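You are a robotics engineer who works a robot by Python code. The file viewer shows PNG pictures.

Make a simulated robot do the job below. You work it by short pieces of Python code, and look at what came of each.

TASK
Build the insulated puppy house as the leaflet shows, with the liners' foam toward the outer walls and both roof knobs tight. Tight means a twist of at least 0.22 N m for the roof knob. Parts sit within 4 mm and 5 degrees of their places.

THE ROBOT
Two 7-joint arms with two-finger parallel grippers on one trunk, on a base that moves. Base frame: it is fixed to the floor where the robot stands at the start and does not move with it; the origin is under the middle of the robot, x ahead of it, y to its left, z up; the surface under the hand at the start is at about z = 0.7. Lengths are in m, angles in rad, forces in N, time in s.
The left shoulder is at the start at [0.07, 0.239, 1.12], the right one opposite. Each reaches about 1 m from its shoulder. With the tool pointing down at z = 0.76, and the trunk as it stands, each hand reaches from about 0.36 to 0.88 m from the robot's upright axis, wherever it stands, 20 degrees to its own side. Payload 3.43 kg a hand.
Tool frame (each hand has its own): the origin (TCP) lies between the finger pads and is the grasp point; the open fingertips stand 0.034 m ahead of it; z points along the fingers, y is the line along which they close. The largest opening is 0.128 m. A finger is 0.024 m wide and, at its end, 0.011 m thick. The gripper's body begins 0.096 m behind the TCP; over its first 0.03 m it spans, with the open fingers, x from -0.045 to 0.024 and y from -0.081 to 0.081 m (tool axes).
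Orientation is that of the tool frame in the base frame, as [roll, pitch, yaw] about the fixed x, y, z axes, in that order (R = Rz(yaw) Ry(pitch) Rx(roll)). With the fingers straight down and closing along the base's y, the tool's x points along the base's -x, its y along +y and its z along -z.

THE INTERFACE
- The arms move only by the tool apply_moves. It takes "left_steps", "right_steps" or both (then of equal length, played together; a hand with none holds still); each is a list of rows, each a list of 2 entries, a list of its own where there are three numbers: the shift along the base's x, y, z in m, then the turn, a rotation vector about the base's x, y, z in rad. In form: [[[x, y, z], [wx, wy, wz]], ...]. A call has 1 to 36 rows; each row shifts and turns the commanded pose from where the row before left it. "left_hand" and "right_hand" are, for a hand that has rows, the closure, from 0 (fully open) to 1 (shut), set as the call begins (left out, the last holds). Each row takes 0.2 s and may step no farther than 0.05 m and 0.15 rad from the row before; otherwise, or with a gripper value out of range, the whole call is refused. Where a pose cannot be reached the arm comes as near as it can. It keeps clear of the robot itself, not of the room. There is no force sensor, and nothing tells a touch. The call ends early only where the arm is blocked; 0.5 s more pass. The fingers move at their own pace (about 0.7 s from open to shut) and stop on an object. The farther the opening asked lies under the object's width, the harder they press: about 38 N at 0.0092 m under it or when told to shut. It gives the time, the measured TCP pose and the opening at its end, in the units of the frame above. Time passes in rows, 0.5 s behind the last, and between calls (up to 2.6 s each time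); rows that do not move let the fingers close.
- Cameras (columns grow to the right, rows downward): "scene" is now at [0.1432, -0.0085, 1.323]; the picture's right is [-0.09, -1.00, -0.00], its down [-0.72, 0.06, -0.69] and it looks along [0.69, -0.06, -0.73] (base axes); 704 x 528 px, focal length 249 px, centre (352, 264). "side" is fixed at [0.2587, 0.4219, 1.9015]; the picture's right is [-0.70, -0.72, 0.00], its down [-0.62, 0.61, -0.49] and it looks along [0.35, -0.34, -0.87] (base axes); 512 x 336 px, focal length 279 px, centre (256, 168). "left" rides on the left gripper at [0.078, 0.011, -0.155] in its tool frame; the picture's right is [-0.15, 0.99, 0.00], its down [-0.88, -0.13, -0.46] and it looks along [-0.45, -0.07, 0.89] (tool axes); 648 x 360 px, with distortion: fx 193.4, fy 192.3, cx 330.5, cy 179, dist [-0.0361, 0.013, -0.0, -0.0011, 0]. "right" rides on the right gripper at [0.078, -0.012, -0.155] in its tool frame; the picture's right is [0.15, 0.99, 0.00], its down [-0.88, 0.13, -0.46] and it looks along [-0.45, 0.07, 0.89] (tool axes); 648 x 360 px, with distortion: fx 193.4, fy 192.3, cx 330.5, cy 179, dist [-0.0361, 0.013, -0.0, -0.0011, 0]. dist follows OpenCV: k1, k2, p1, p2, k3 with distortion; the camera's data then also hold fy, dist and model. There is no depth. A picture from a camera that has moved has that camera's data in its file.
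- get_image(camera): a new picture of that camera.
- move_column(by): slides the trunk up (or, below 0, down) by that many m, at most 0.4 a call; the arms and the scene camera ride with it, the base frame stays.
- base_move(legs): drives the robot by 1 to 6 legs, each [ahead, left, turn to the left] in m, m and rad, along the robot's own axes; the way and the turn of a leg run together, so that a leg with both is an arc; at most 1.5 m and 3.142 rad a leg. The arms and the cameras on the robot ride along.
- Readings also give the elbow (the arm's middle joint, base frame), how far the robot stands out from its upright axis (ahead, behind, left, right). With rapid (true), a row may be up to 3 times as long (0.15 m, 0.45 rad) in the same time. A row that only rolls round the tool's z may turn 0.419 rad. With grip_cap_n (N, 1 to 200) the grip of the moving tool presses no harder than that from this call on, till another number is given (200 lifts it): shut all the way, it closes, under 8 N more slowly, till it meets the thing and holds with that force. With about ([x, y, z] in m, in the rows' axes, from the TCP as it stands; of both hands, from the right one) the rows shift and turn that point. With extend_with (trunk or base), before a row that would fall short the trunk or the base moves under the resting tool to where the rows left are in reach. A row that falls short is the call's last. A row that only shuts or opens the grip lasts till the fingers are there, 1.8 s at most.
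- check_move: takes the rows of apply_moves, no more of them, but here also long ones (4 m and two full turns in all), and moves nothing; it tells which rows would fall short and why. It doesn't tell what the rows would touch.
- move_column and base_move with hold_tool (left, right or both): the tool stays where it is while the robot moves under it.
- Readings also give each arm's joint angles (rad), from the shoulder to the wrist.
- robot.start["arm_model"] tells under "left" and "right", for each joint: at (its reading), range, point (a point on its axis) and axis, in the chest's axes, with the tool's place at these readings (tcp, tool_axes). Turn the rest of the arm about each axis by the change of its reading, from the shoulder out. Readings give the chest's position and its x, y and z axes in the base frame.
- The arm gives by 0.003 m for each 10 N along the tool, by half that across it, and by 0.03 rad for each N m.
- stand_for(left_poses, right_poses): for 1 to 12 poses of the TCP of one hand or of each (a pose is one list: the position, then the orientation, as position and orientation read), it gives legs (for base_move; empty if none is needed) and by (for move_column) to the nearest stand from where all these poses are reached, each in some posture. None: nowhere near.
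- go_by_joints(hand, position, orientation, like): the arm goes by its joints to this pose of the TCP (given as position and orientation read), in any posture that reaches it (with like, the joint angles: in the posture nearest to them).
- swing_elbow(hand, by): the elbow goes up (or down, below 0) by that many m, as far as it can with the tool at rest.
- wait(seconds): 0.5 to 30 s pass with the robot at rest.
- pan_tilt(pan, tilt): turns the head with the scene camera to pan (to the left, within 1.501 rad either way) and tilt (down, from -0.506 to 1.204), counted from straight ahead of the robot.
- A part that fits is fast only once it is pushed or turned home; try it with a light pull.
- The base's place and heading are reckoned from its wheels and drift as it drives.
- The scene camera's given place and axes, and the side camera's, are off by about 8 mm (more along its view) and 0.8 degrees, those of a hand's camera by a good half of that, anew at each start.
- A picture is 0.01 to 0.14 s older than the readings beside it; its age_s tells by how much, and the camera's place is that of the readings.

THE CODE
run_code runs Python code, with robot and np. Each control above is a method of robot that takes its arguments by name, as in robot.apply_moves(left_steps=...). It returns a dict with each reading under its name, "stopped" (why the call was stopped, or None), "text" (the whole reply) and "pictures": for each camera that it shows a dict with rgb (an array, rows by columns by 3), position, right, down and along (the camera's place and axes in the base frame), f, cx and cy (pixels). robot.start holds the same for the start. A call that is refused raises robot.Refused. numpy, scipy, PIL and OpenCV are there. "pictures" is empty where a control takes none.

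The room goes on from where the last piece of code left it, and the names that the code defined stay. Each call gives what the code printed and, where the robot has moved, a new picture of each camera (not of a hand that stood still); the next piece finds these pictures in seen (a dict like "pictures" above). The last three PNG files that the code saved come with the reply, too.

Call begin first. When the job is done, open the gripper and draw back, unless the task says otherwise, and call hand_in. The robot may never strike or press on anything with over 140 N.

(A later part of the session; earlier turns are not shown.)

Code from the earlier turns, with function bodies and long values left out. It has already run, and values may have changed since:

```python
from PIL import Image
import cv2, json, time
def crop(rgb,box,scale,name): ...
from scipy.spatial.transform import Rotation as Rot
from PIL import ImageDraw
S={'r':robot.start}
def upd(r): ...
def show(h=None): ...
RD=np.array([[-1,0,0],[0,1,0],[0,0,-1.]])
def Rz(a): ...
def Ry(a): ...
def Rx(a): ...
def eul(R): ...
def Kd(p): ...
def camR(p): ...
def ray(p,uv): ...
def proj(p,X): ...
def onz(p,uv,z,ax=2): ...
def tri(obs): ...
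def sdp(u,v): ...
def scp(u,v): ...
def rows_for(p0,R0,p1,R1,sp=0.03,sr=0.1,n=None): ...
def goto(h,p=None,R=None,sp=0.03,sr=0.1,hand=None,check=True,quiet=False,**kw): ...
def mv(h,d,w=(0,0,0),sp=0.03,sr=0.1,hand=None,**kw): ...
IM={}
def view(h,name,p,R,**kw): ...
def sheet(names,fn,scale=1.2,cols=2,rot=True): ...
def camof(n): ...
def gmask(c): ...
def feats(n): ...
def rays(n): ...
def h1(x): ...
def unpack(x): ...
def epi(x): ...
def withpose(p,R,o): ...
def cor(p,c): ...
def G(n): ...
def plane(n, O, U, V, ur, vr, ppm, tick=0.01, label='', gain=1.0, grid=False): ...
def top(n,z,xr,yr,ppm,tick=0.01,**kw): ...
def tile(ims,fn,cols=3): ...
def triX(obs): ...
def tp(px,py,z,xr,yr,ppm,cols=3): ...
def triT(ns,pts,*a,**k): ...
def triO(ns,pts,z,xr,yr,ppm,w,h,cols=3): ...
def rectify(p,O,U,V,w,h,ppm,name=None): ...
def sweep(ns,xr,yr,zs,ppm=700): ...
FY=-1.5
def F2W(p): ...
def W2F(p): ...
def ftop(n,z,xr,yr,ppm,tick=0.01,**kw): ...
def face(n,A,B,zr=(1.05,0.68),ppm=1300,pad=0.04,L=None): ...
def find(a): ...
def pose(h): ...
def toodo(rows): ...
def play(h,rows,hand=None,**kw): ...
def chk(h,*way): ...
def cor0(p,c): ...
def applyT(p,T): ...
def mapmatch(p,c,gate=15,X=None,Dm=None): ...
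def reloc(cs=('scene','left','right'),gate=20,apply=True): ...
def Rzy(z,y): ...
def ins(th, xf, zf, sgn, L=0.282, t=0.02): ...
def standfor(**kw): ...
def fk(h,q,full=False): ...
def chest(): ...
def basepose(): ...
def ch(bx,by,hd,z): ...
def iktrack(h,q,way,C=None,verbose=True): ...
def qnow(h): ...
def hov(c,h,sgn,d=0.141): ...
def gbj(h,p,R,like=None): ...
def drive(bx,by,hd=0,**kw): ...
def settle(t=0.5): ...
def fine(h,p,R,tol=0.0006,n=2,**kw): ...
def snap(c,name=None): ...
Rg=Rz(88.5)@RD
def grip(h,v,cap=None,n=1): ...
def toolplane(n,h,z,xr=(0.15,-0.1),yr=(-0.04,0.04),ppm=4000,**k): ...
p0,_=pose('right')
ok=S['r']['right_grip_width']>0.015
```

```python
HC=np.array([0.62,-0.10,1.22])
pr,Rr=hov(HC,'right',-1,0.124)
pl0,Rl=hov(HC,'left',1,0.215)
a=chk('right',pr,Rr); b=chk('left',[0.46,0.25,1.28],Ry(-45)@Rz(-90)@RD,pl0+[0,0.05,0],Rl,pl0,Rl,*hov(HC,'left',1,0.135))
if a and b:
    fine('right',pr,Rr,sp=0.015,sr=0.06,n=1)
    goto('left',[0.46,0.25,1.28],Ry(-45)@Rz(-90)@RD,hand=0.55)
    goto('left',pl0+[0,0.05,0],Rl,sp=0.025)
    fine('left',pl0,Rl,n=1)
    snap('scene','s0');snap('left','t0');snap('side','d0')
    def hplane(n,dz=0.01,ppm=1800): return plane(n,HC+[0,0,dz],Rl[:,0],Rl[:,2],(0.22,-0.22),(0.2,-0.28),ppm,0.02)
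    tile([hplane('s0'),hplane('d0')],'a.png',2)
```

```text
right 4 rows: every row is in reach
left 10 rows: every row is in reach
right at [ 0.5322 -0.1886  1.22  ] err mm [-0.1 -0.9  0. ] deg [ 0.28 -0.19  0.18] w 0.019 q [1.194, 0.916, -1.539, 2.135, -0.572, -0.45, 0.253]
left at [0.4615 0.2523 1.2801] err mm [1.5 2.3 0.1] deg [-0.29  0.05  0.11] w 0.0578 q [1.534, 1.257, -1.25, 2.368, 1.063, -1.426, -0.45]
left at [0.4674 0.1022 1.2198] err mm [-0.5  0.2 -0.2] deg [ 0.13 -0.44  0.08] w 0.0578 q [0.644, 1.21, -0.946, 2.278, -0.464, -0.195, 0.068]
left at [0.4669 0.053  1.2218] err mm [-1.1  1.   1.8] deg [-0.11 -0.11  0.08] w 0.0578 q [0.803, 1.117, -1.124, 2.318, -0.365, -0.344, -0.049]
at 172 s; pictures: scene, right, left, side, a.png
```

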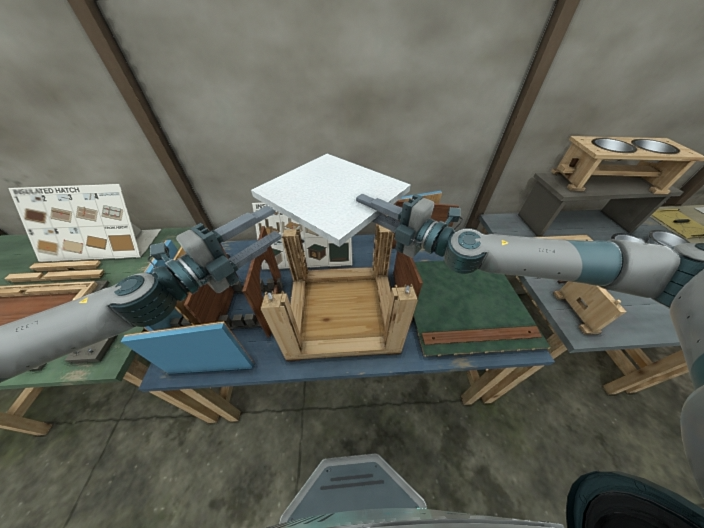

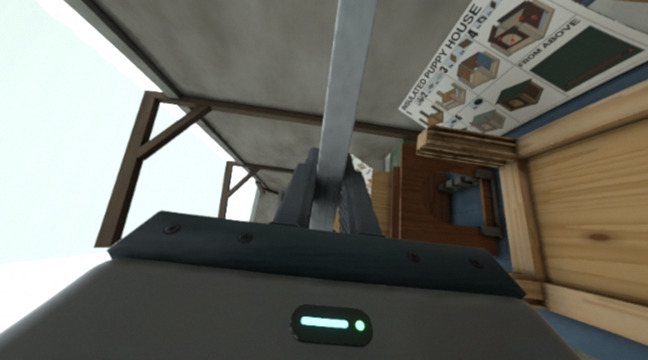

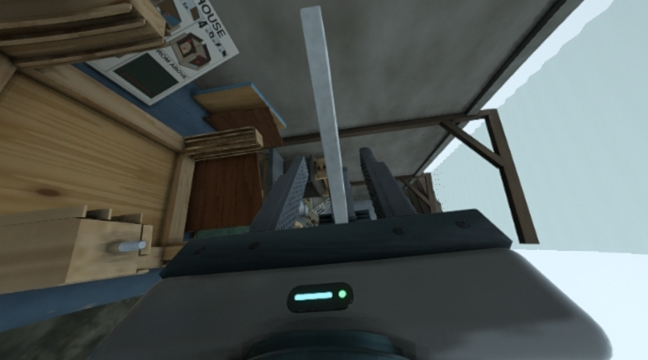

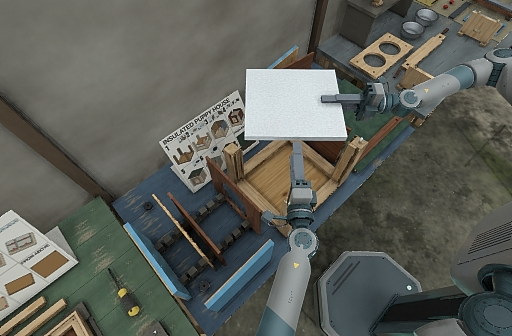

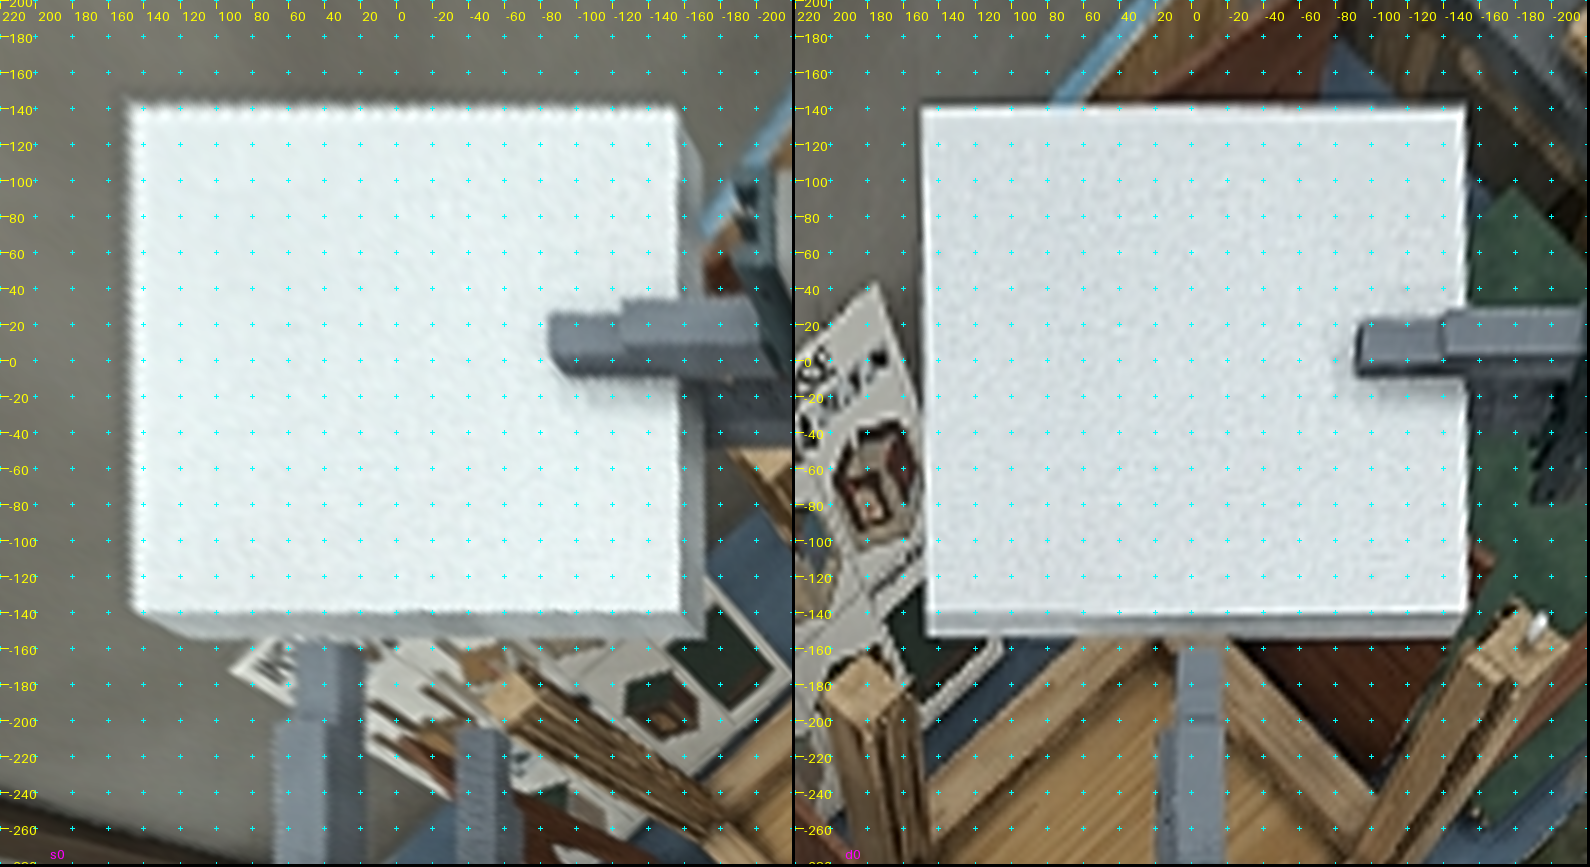

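```python
t,R=IM['t0']['tcp']['left']
print(R.T@(HC-t))
a=plane('t0',HC-0.140*Rl[:,2],Rl[:,0],Rl[:,1],(0.17,-0.10),(0.04,-0.04),5000,0.01,gain=1.3)
pl1=HC-0.135*Rl[:,2]-0.003*Rl[:,0]
fine('left',pl1,Rl,sp=0.012,n=1)
snap('left','t1')
b=plane('t1',HC-0.140*Rl[:,2],Rl[:,0],Rl[:,1],(0.17,-0.10),(0.04,-0.04),5000,0.01,gain=1.3)
tile([a,b],'a.png',1)
```

```text
[-0.0002 -0.0024  0.2165]
left at [ 0.5216 -0.0074  1.2198] err mm [-0.9 -0.8 -0.2] deg [ 0.09  0.41 -0.04] w 0.0578 q [0.986, 0.932, -1.279, 2.182, -0.297, -0.415, -0.094]
at 176 s; pictures: scene, left, side, a.png
```

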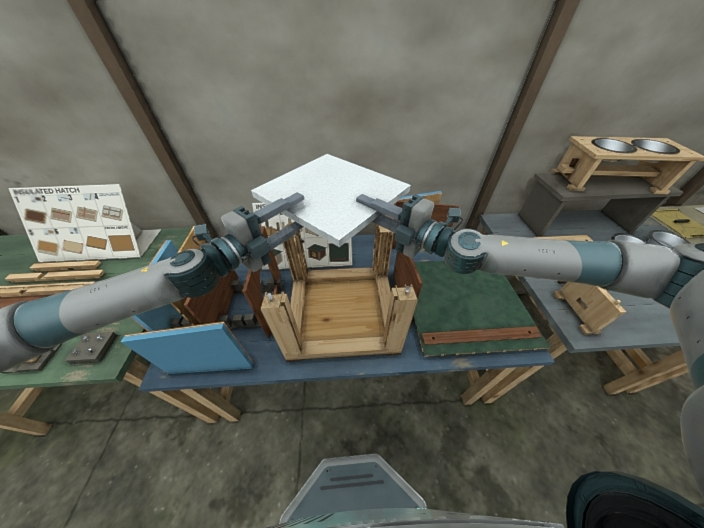

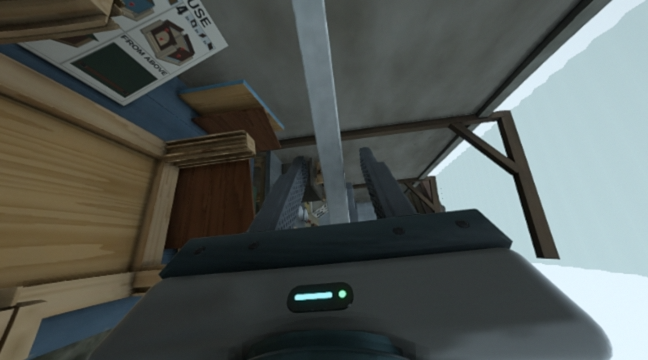

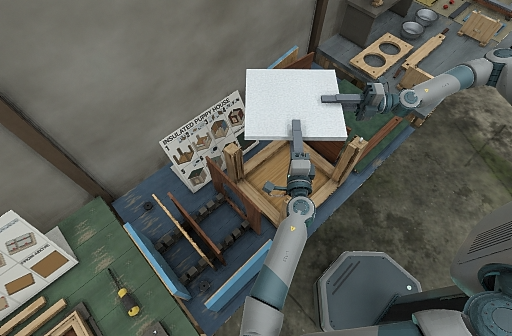

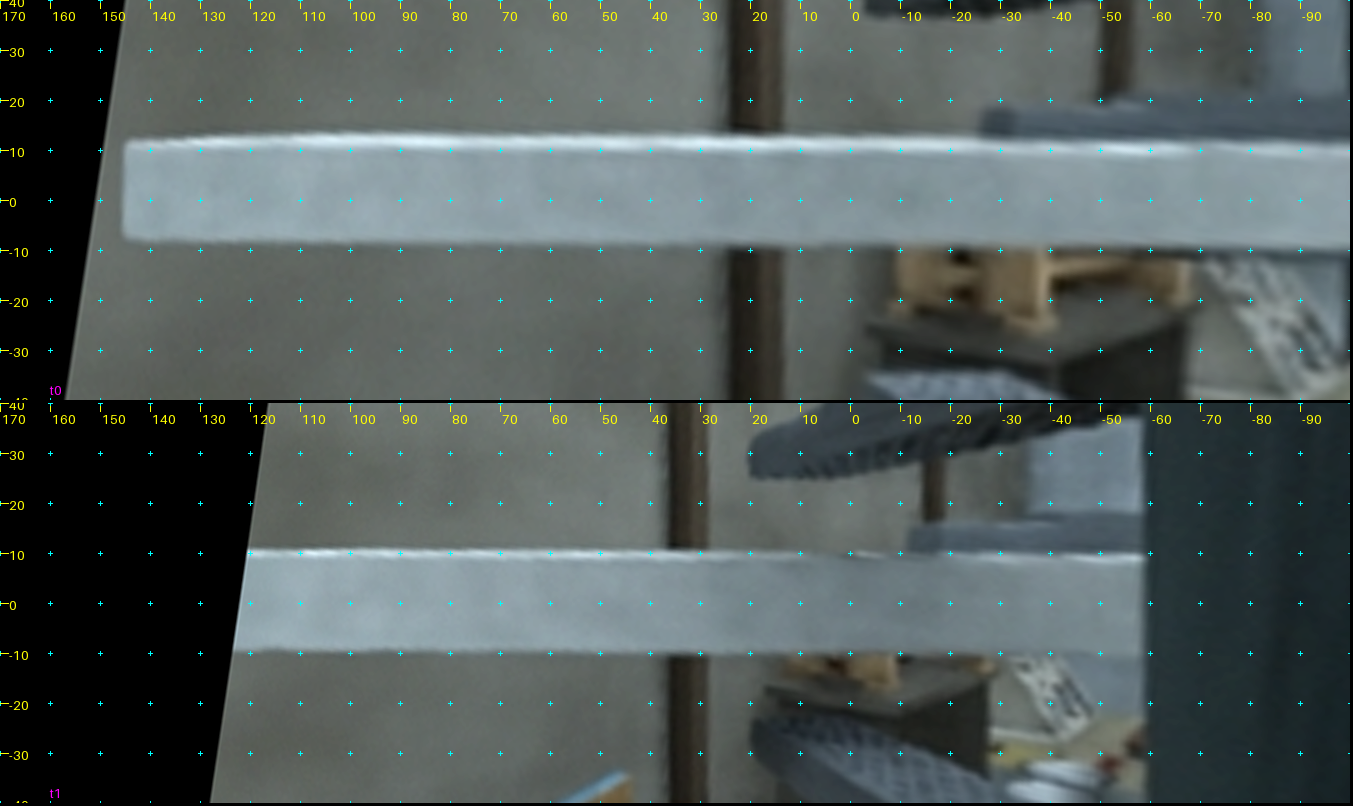

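```python
mv('left',[0,0,-0.0012],hand=0.76)
grip('left',1.0,cap=200,n=4)
if 0.016<S['r']['left_grip_width']<0.021:
    grip('right',0.55,n=2)
    goto('right',pr-0.10*Rr[:,2],Rr,sp=0.015)
    snap('scene','s0');snap('side','d0');snap('left','t0')
    tile([hplane('s0'),hplane('d0')],'a.png',2); show()
```

```text
left at [ 0.5221 -0.0069  1.218 ] moved mm [ 0.5  0.5 -1.8] deg [-0.12  0.04  0.  ] w 0.0309
left width 0.0187 [ 0.5211 -0.0058  1.2187]
right width 0.0584 [ 0.5317 -0.1895  1.2188]
right at [ 0.463  -0.2582  1.2193] err mm [ 1.4  0.2 -0.7] deg [ 0.03 -0.19 -0.28] w 0.0584 q [1.058, 1.152, -1.45, 2.314, -0.682, -0.401, 0.307]
left [0.5222, -0.0112, 1.2176] [1.578, 0.007, 0.779] w 0.0187 q [0.988, 0.932, -1.283, 2.18, -0.293, -0.414, -0.094] elb [0.2047, 0.4586, 1.2202]
right [0.4626, -0.2626, 1.2193] [-1.568, -0.002, -0.795] w 0.0584 q [1.058, 1.152, -1.45, 2.314, -0.682, -0.401, 0.307] elb [0.1305, -0.7229, 1.2756]
t 181.1 base [-0.1122, -0.1005, -0.013] chest [-0.1066, -0.1011, 1.3687]
at 181 s; pictures: scene, right, left, side, a.png
```

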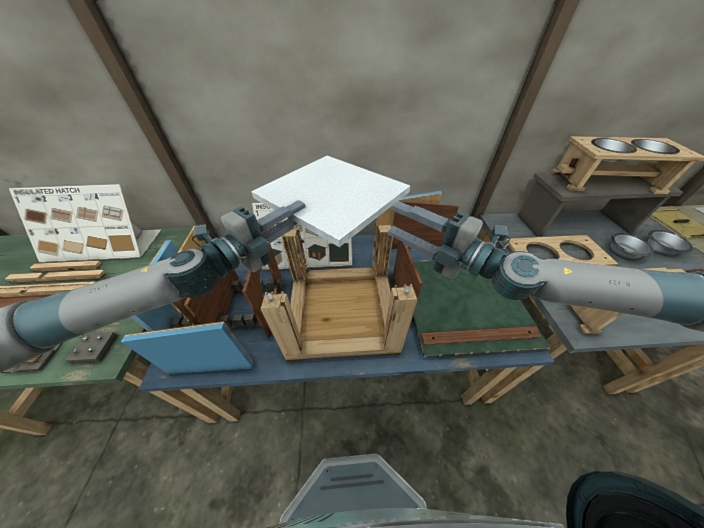

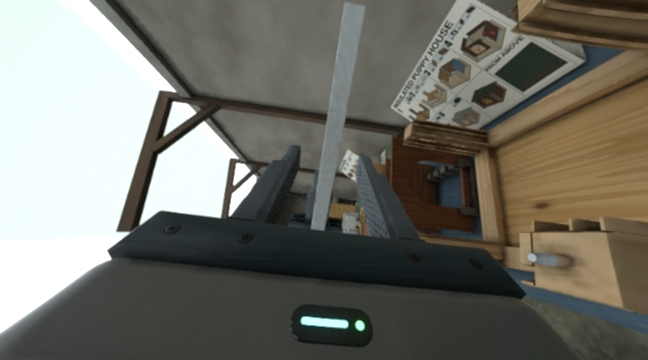

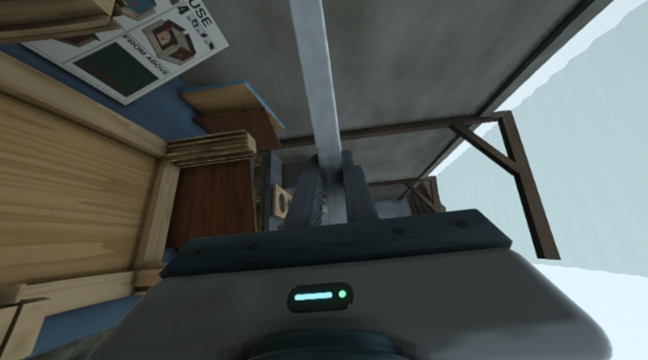

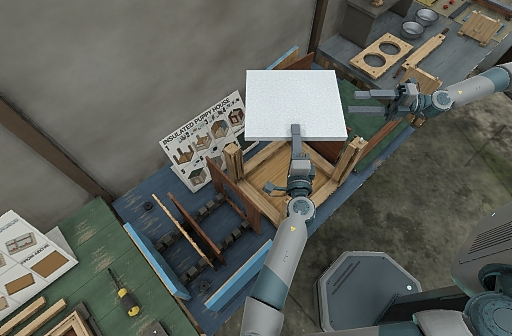

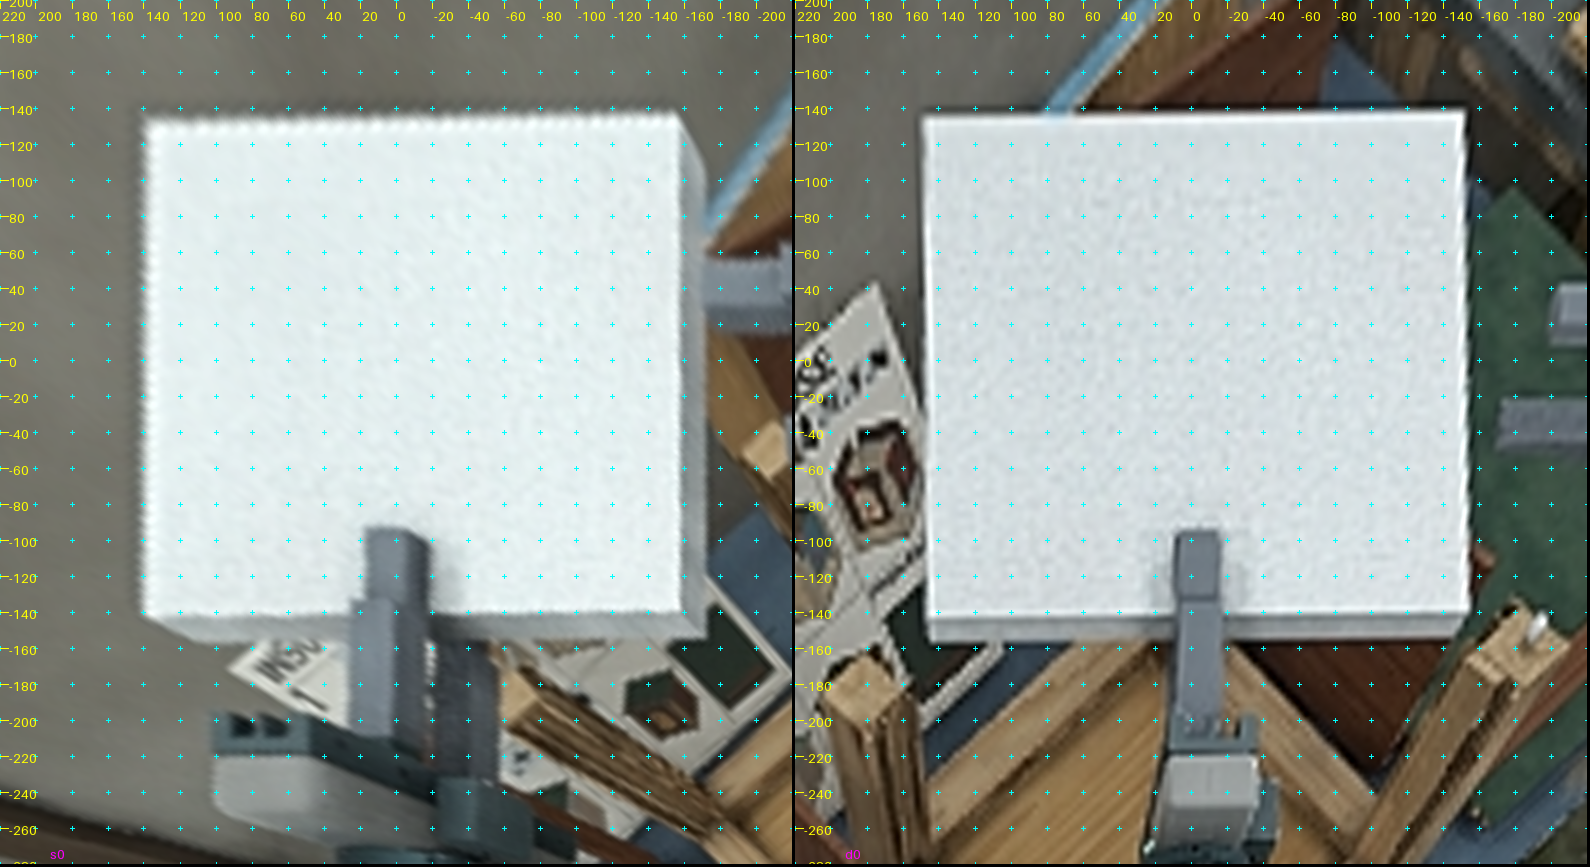

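```python
from scipy.ndimage import map_coordinates
def refine(p,c=None,gate=10,sr=0.005,sp=0.003,quiet=False):
    c=c or p['cam']; X,uv=mapmatch(p,c,gate)
    if len(X)<15: print('refine: few',len(X)); return p
    R=camR(p);o=np.array(p['position'])
    def mk(v): return withpose(p,R@Rot.from_rotvec(v[:3]).as_matrix(),o+v[3:])
    v=np.zeros(6);sg=np.array([sr]*3+[sp]*3)
    for s in (3,1.5,0.8,0.5,0.5,0.5):
        r0=(proj(mk(v),X)-uv);J=np.stack([((proj(mk(v+1e-6*e),X)-uv-r0)/1e-6).ravel() for e in np.eye(6)],1)
        w=np.repeat(1/(1+(r0**2).sum(1)/s**2)**2,2)/0.5**2
        v=v-np.linalg.solve(J.T@(J*w[:,None])+np.diag(1/sg**2),J.T@(w*r0.ravel())+v/sg**2)
    r0=np.linalg.norm(proj(mk(v),X)-uv,axis=1)
    if not quiet: print('refine',c,'inl',(r0<0.8).sum(),'/',len(X),'rot',np.round(np.degrees(R@v[:3]),2),'pos',np.round(v[3:]*1000,1))
    return mk(v)
def prism(poly,t):
    # poly: (x,z) outline in body axes, thickness along y
    V=np.array([[a,s*t/2,b] for s in(1,-1) for a,b in poly]);n=len(poly);c=V.mean(0)
    N=[]
    for i in range(n):
        d=V[(i+1)%n]-V[i];m=np.array([d[2],0,-d[0]]);m/=np.linalg.norm(m)
        if m@(V[i]-c)<0:m=-m
        N.append(m)
    E=[]
    for i in range(n):
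        j=(i+1)%n
        E+=[(V[i],V[j],np.array([0,1.,0]),N[i]),(V[n+i],V[n+j],np.array([0,-1.,0]),N[i]),(V[i],V[n+i],N[i-1],N[i])]
    return E
def visedges(E,p,t,R,sil=False):
    o=R.T@(np.array(p['position'])-t);out=[]
    for a,b,n1,n2 in E:
        d=o-(a+b)/2;d/=np.linalg.norm(d);f1,f2=n1@d,n2@d
        if max(f1,f2)>0 and (not sil or min(f1,f2)<0): out.append((a,b,f1,f2))
    return out
def efit(E,ps,t,R,sg=(0.02,0.005),rng=(4,3,2,1.5,1.5,1.5),step=0.006,thr=6,free=None,quiet=False):
    t0,R0=np.array(t,float),R.copy();v=np.zeros(6);sg=np.array([sg[0]]*3+[sg[1]]*3) if len(sg)==2 else np.array(sg)
    def mk(v): return t0+R0@v[3:],R0@Rot.from_rotvec(v[:3]).as_matrix()
    imgs=[cv2.GaussianBlur(np.asarray(p['rgb']).astype(np.float32),(0,0),0.5) for p in ps]
    for rg in rng:
        t,R=mk(v);Js=[];rs=[];dbg=[]
        for p,im in zip(ps,imgs):
            B=[];D=[]
            for a,b,f1,f2 in visedges(E,p,t,R):
                L=np.linalg.norm(b-a)
                if L<0.03 or 0<min(f1,f2)<0.12: continue
                s=np.arange(step,L-step/2,step)/L;B.append(a+s[:,None]*(b-a));D.append(np.tile((b-a)/L,(len(s),1)))
            B=np.vstack(B);D=np.vstack(D);X=t+B@R.T
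            Xc=(X-p['position'])@camR(p)
            u=proj(p,X);d=proj(p,X+1e-4*D@R.T)-u;d/=np.linalg.norm(d,axis=1,keepdims=True);n=np.c_[-d[:,1],d[:,0]]
            ok=(Xc[:,2]>0.03)&(np.abs(Xc[:,:2]/Xc[:,2:]).max(1)<2.2)&(u[:,0]>6)&(u[:,1]>6)&(u[:,0]<im.shape[1]-7)&(u[:,1]<im.shape[0]-7)
            if p['cam'] in('left','right'):
                gm=gmask(p['cam']);ok&=gm[np.clip(u[:,1].astype(int),0,359),np.clip(u[:,0].astype(int),0,647)]>0
            B,u,n,d=B[ok],u[ok],n[ok],d[ok]
            if len(B)==0: dbg.append(np.zeros((0,2))); continue
            ss=np.arange(-rg-0.75,rg+0.76,0.25);pr=0
            for k in(-1,0,1):
                Q=u[:,None]+ss[None,:,None]*n[:,None]+k*d[:,None]
                pr=pr+np.stack([map_coordinates(im[...,c],[Q[...,1],Q[...,0]],order=1) for c in range(3)],-1)/3
            g=np.linalg.norm(pr[:,4:]-pr[:,:-4],axis=2)/np.sqrt(3);sm=ss[2:-2]
            k=(g*np.exp(-0.5*(sm/(1.5*rg))**2)).argmax(1);good=(k>0)&(k<len(sm)-1);k=np.clip(k,1,len(sm)-2);i=np.arange(len(k))
            good&=(g[i,k]>thr)
            den=g[i,k-1]-2*g[i,k]+g[i,k+1];off=sm[k]+0.25*np.clip(np.where(den<-1e-6,0.5*(g[i,k-1]-g[i,k+1])/np.minimum(den,-1e-6),0),-1,1)
            J=np.stack([((proj(p,mk(v+1e-6*e)[0]+B@mk(v+1e-6*e)[1].T)-u)*n).sum(1)/1e-6 for e in np.eye(6)],1)
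            Js.append(J[good]);rs.append(off[good]);dbg.append((u+off[:,None]*n)[good])
        J=np.vstack(Js);r=np.concatenate(rs);dv=np.zeros(6)
        for _ in range(5):
            w=1/(1+((r-J@dv)/(rg/3))**2)**2/0.8**2
            H=J.T@(J*w[:,None])+np.diag(1/sg**2);dv=np.linalg.solve(H,J.T@(w*r)-v/sg**2)
        v=v+dv
    sd_=np.sqrt(np.diag(np.linalg.inv(H)))
    if not quiet: print('efit n',[len(q) for q in rs],'med px %.2f'%np.median(abs(r-J@dv)),'change (body axes) deg',np.round(np.degrees(v[:3]),2),'mm',np.round(v[3:]*1000,1),'sd',np.round(np.degrees(sd_[:3]),2),np.round(sd_[3:]*1000,1))
    return mk(v)
def overlay(p,items,scale=3,pad=25,box=None):
    a=np.asarray(p['rgb']).astype(np.uint8);L=[]
    for E,t,R in items:
        for e in visedges(E,p,t,R):
            X=t+(e[0]+np.linspace(0,1,25)[:,None]*(e[1]-e[0]))@R.T;Xc=(X-p['position'])@camR(p)
            ok=(Xc[:,2]>0.02)&(np.abs(Xc[:,:2]/Xc[:,2:]).max(1)<2.2)
            if ok.any(): L.append(proj(p,X[ok]))
    U=np.vstack(L)
    if box is None: box=(max(0,int(U[:,0].min()-pad)),max(0,int(U[:,1].min()-pad)),min(a.shape[1],int(U[:,0].max()+pad)),min(a.shape[0],int(U[:,1].max()+pad)))
    scale=min(scale,850/(box[2]-box[0]),850/(box[3]-box[1]))
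    im=Image.fromarray(a).crop(box);im=im.resize((int(im.width*scale),int(im.height*scale)),Image.BICUBIC);d=ImageDraw.Draw(im)
    for u in U:
        q=(u-box[:2]+0.5)*scale;d.ellipse([q[0]-1,q[1]-1,q[0]+1,q[1]+1],fill=(255,0,0))
    return np.array(im)
def rect(w,h): return [(-w/2,-h/2),(w/2,-h/2),(w/2,h/2),(-w/2,h/2)]
Efoam=prism(rect(0.302,0.282),0.02)
def flat(th,xf,zf,t,yf=0,L=0.282):
    c,s=np.cos(np.radians(th)),np.sin(np.radians(th));u=np.array([c,0,-s]);n=np.array([s,0,c])
    return F2W(np.array([xf,yf,zf])-L/2*u+n*t/2),Rz(FY)@Rzy(u,n)
HOLD={'left':(np.array([0,0,0.135]),np.eye(3))}
def held(h):
    p,R=pose(h);a,B=HOLD[h];return p+R@a,R@B
def tcpfor(h,t,R):
    a,B=HOLD[h];Rt=R@B.T;return t-Rt@a,Rt
def sethold(h,t,R):
    p,Rt=pose(h);HOLD[h]=(Rt.T@(t-p),Rt.T@R);print('hold',np.round(HOLD[h][0]*1000,1),np.round(Rot.from_matrix(HOLD[h][1]).as_rotvec(degrees=True),2))
goto('right',[0.48,-0.45,1.30],Ry(-45)@Rz(90)@RD,hand=0.0)
goto('right',[0.60,-0.50,1.25],Rz(60)@RD)
W=tcpfor('left',*flat(38,0.11,1.09,0.02))
if chk('left',*W,*tcpfor('left',*flat(38,0.11,0.76,0.02)),*tcpfor('left',*flat(10,0.138,0.722,0.02))):
    fine('left',*W,sp=0.015,sr=0.06,n=1)
    ps=[refine(snap('scene')),snap('side'),refine(snap('right'))]
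    t,R=efit(Efoam,ps,*held('left')); sethold('left',t,R)
    tile([overlay(p,[(Efoam,t,R)],5) for p in ps[:2]],'a.png',2)
```

```text
right at [ 0.4805 -0.4514  1.2984] err mm [ 0.5 -1.4 -1.6] deg [ 0.23 -0.13  0.09] w 0.1282 q [2.026, 1.21, -1.78, 2.288, 1.126, -1.258, -0.415]
right at [ 0.5993 -0.4985  1.2526] err mm [-0.7  1.5  2.6] deg [ 0.28  0.14 -0.1 ] w 0.1282 q [1.888, 0.745, -1.824, 1.201, 1.801, -1.618, -0.621]
left 10 rows: every row is in reach
left at [ 0.4813 -0.1019  1.267 ] err mm [ 0.   3.2 -0.8] deg [ 0.11 -0.06  0.01] w 0.0187 q [1.559, 0.284, -1.4, 2.217, 0.742, -1.932, 0.101]
refine scene inl 108 / 139 rot [-0.02  0.03  0.01] pos [ 1.   0.4 -0.3]
refine right inl 24 / 38 rot [-0.11 -0.05 -0.01] pos [-0.6 -0.4  0. ]
efit n [136, 272] med px 0.19 change (body axes) deg [-0.02  0.42 -0.01] mm [-1.8 -0.1  2. ] sd [0.09 0.23 0.11] [0.6 0.2 0.7]
hold [ -1.8  -0.1 137. ] [-0.02  0.42 -0.01]
at 193 s; pictures: scene, right, left, side, a.png
```

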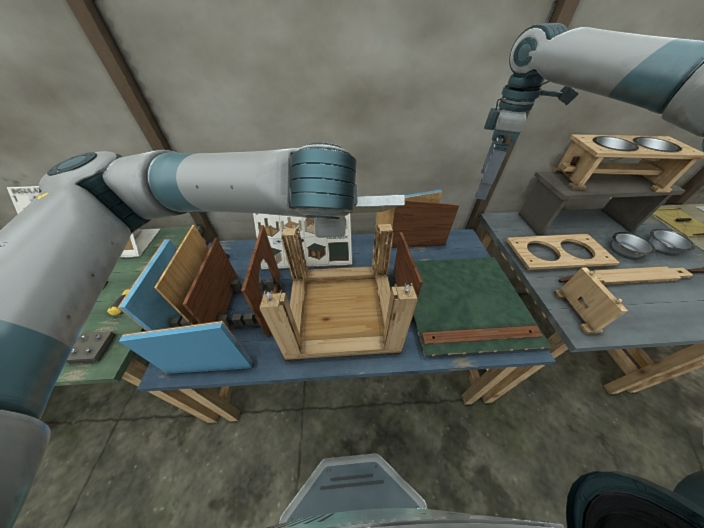

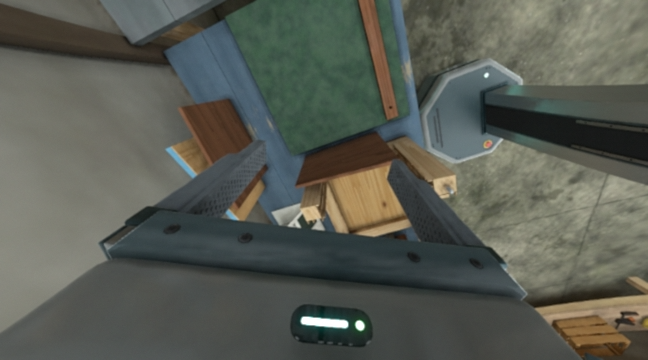

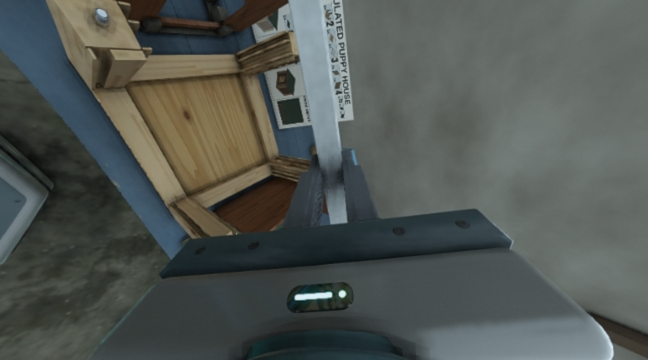

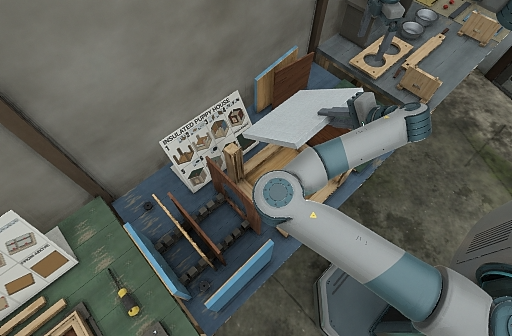

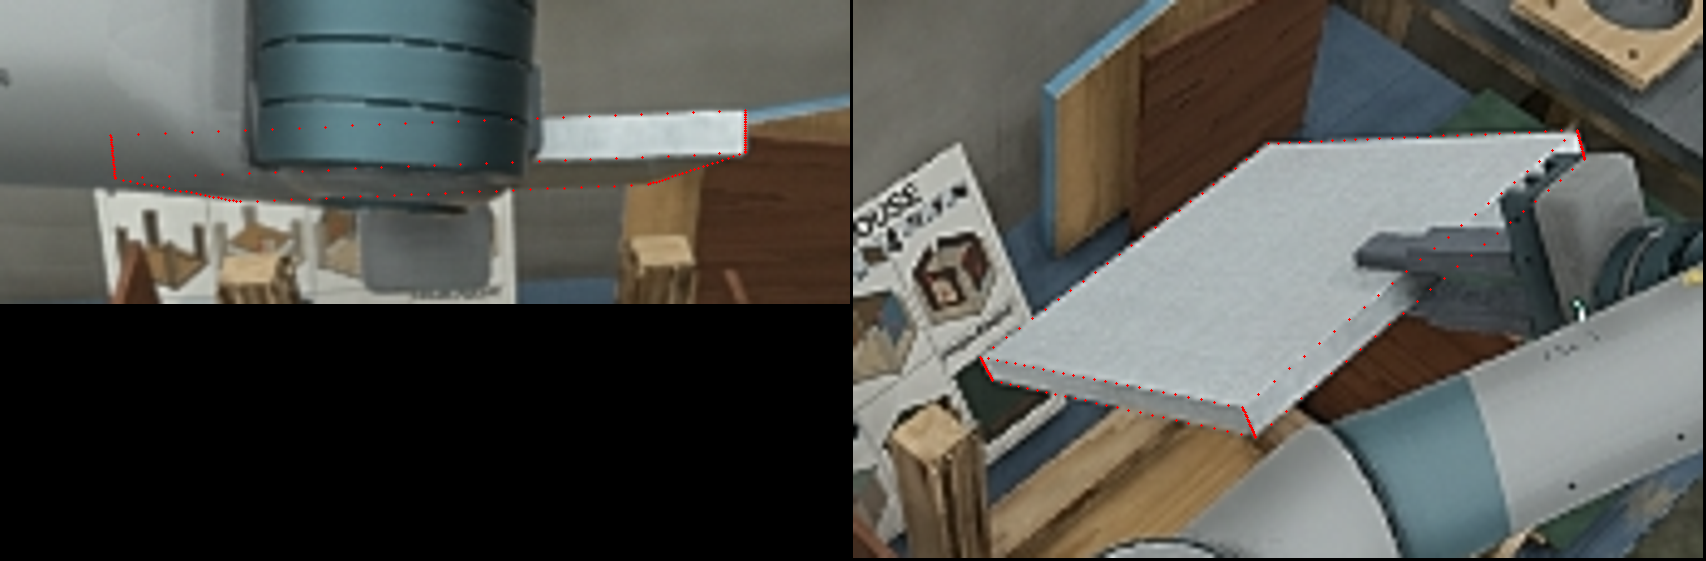

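```python
def step(h,d,w=(0,0,0),n=1,wait=0.5):
    p0,R0=pose(h)
    play(h,[[(np.array(d)/n).tolist(),(np.radians(w)/n).tolist()]]*n); p1,R1=pose(h)
    settle(wait); p2,R2=pose(h)
    print('cmd',np.array(d)*1000,w,'end',np.round((p1-p0)*1000,1),'settled',np.round((p2-p0)*1000,1),np.round(Rot.from_matrix(R2@R0.T).as_rotvec(degrees=True),2))
for d in ([0,0,0],[0,0,0],[0,-.001,0],[0,-.001,0],[0,-.001,0],[0,.001,0],[0,.001,0],[0,-.003,0],[.002,0,0],[-.002,0,0],[0,0,0]): step('left',d)
step('left',[0,0,0],(0,0,0.5));step('left',[0,0,0],(0,0,-0.5))
print(pose('left')[0]-W[0])
```

```text
cmd [0 0 0] (0, 0, 0) end [-0.   0.1  0. ] settled [0. 0. 0.] [0. 0. 0.]
cmd [0 0 0] (0, 0, 0) end [0. 0. 0.] settled [0. 0. 0.] [0. 0. 0.]
cmd [ 0. -1.  0.] (0, 0, 0) end [-0.7 -0.8  0.6] settled [-0.9 -0.6  0.5] [ 0.05 -0.12 -0.06]
cmd [ 0. -1.  0.] (0, 0, 0) end [ 0.1 -1.5  0.5] settled [-0.1 -1.3  0.5] [-0.06  0.06  0.  ]
cmd [ 0. -1.  0.] (0, 0, 0) end [ 0.1 -1.2  0.8] settled [ 0.3 -1.1  0.7] [ 0.    0.06 -0.11]
cmd [0. 1. 0.] (0, 0, 0) end [-0.3 -0.   0.3] settled [-0.1 -0.   0.1] [-0.06  0.    0.06]
cmd [0. 1. 0.] (0, 0, 0) end [-1.   2.  -0.9] settled [-0.7  2.1 -1. ] [ 0.23 -0.12  0.06]
cmd [ 0. -3.  0.] (0, 0, 0) end [-1.2 -5.  -0.6] settled [-1.1 -5.2 -0.3] [-0.11  0.    0.  ]
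cmd [2. 0. 0.] (0, 0, 0) end [3.4 0.7 1.3] settled [2.3 1.2 0.2] [-0.06 -0.11  0.06]
cmd [-2.  0.  0.] (0, 0, 0) end [-1.6  0.3 -0.7] settled [-1.6  0.3 -0.8] [-0.05  0.23  0.  ]
cmd [0 0 0] (0, 0, 0) end [-0.1 -0.1  0. ] settled [ 0.  -0.1  0. ] [0. 0. 0.]
cmd [0 0 0] (0, 0, 0.5) end [ 0.5 -0.1 -0.1] settled [ 0.5 -0.3 -0.1] [0.12 0.05 0.52]
cmd [0 0 0] (0, 0, -0.5) end [ 1.2  1.1 -1.2] settled [ 1.2  1.2 -1.2] [ 0.17  0.11 -0.69]
[-0.0002 -0.0006 -0.0022]
at 207 s; pictures: scene, left, side
```

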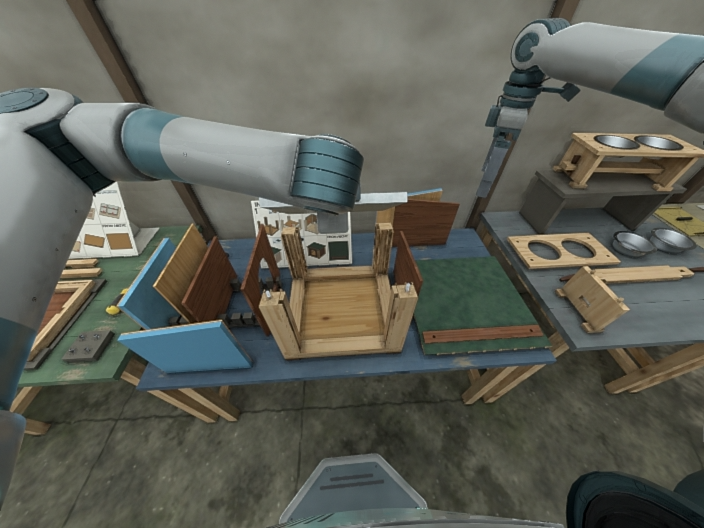

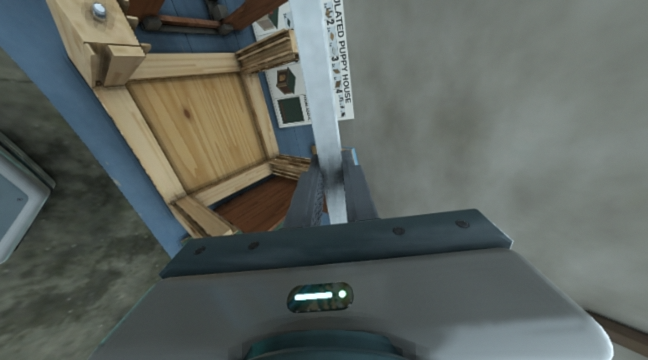

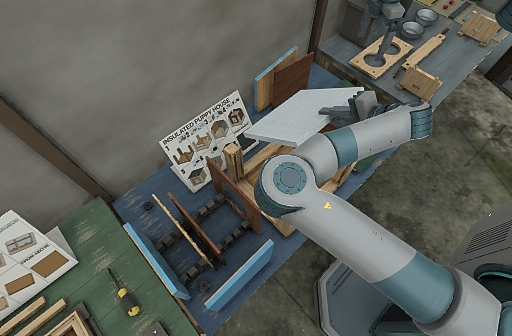

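```python
CMD={}
def sync(h): CMD[h]=pose(h)
def go(h,p=None,R=None,sp=0.025,sr=0.08,hand=None,wait=0.5,quiet=False,n=None,**kw):
    p0,R0=CMD[h]
    p=p0 if p is None else np.array(p,float); R=R0 if R is None else R
    r=play(h,rows_for(p0,R0,p,R,sp,sr,n),hand,**kw); CMD[h]=(p,R)
    bad=bool(r.get('stopped')) or 'short' in r['text']
    if bad: print(r['text'][:400])
    if wait or bad: settle(wait or 0.5)
    p1,R1=pose(h)
    if not quiet or bad: print(h,'at',p1,'err mm',np.round((p1-p)*1000,1),'deg',np.round(Rot.from_matrix(R1@R.T).as_rotvec(degrees=True),2),'w',S['r'][h+'_grip_width'],'q',qnow(h),'elb',S['r'][h+'_elbow'])
    if bad: sync(h); raise RuntimeError('move fell short')
    return p1-p
def gob(h,t,R,**kw): return go(h,*tcpfor(h,t,R),**kw)
def fshow(t,R,pts):
    for k,b in pts.items(): print(k,np.round(W2F(t+R@np.array(b))*1000,1))
def corners(w,l,th): return dict(farL=[w/2,-th/2,l/2],farR=[-w/2,-th/2,l/2],nearL=[w/2,-th/2,-l/2],nearR=[-w/2,-th/2,-l/2])
settle();sync('left');sync('right')
for z in (1.02,0.94,0.86,0.79): gob('left',*flat(38,0.105,z,0.02),sp=0.015)
chk('right',[0.62,-0.35,1.2],Rz(75)@RD,[0.62,-0.14,1.17],Rz(75)@RD)
```

```text
left at [ 0.4747 -0.1039  1.2037] err mm [-0.2 -1.7  4.5] deg [-0.44 -0.01  0.35] w 0.0187 q [1.63, 0.288, -1.682, 2.243, 0.693, -1.777, 0.323] elb [0.3809, 0.2232, 1.3865]
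left at [ 0.4736 -0.1045  1.1222] err mm [-1.3 -2.3  3. ] deg [-0.32  0.11 -0.17] w 0.0187 q [1.499, 0.278, -1.813, 2.203, 0.503, -1.731, 0.363] elb [0.3754, 0.2182, 1.3314]
left at [ 0.4734 -0.1047  1.0412] err mm [-1.5 -2.5  2. ] deg [-0.38  0.05 -0.22] w 0.0187 q [1.386, 0.265, -1.923, 2.121, 0.347, -1.672, 0.401] elb [0.3721, 0.2146, 1.2809]
left at [ 0.4739 -0.1054  0.9703] err mm [-1.  -3.2  1.1] deg [-0.32  0.05 -0.11] w 0.0187 q [1.276, 0.246, -2.0, 1.998, 0.218, -1.597, 0.431] elb [0.3639, 0.2084, 1.2346]
right 5 rows: every row is in reach
at 216 s; pictures: scene, left, side
```

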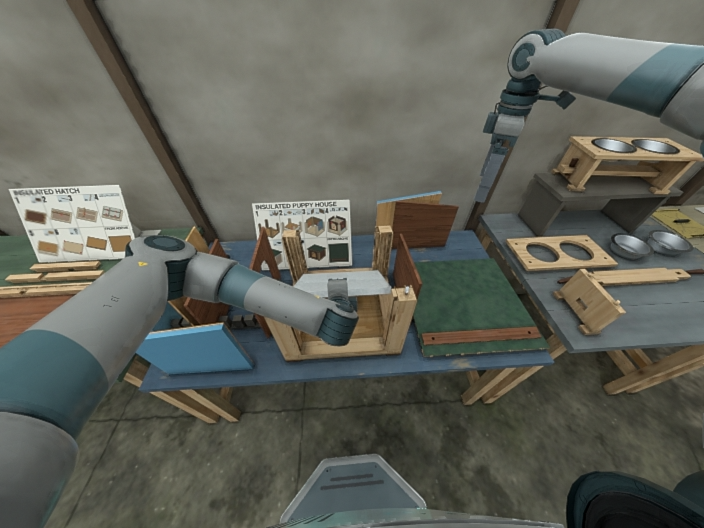

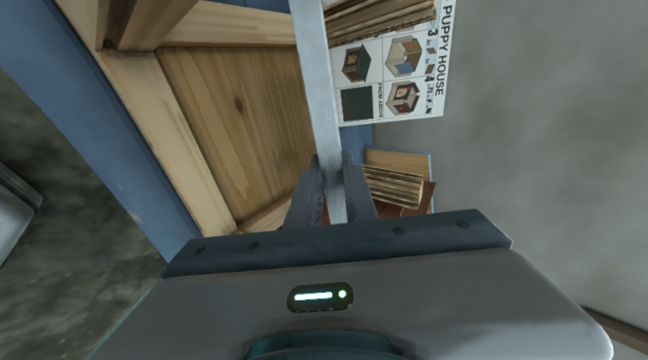

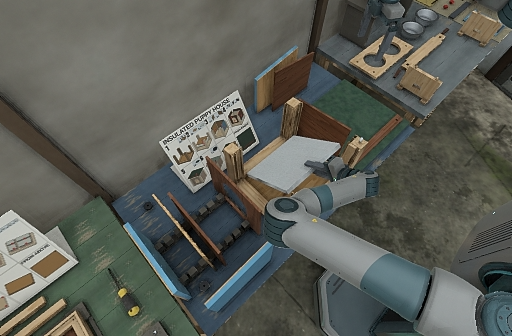

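```python
def bias(h,k=1.0):
    # fold the settled error into the belief of the commanded pose
    p,R=pose(h);p0,R0=CMD[h];w=Rot.from_matrix(R@R0.T).as_rotvec()
    CMD[h]=(p0+k*(p-p0),Rot.from_rotvec(k*w).as_matrix()@R0)
go('right',[0.62,-0.35,1.2],Rz(75)@RD,wait=0,quiet=True)
go('right',[0.62,-0.12,1.13],Rz(80)@RD)
bias('left')
gob('left',*flat(36,0.108,0.76,0.02),sp=0.01)
def meas(h,E,cs=('right','scene','side'),sg=(0.02,0.004),setit=True,**k):
    settle()
    ps=[refine(snap(c)) if c!='side' else snap(c) for c in cs]
    t,R=efit(E,ps,*held(h),sg=sg,**k)
    if setit: sethold(h,t,R)
    S['ps']=ps; return t,R,ps
t,R,ps=meas('left',Efoam)
fshow(t,R,corners(.302,.282,.02))
tile([overlay(p,[(Efoam,t,R)],6) for p in ps[:2]],'a.png',2)
```

```text
right at [ 0.6186 -0.1176  1.1305] err mm [-1.4  2.4  0.5] deg [-0.26  0.2  -0.22] w 0.1282 q [1.676, 0.119, -1.808, 1.061, 1.768, -1.431, -0.485] elb [0.38, -0.3626, 1.4127]
left at [ 0.4716 -0.1019  0.9318] err mm [-0.2  0.2  0.2] deg [-0.1   0.04  0.3 ] w 0.0187 q [1.197, 0.227, -2.044, 1.92, 0.113, -1.588, 0.461] elb [0.3509, 0.2007, 1.2051]
refine right inl 71 / 85 rot [-0.06 -0.02  0.06] pos [ 0.5 -0.4  0.5]
refine scene inl 141 / 161 rot [-0.01  0.01  0.01] pos [0.4 0.  0.2]
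efit n [185, 217, 254] med px 0.16 change (body axes) deg [ 0.18 -0.09  0.05] mm [ 0.9  0.7 -0.5] sd [0.09 0.1  0.11] [0.2 0.2 0.3]
hold [ -0.9   0.6 136.5] [0.16 0.33 0.03]
farL [107.  152.7 760.3]
farR [ 108.  -149.3  760.9]
nearL [-120.6  152.3  926.9]
nearR [-119.5 -149.7  927.5]
at 225 s; pictures: scene, right, left, side, a.png
```

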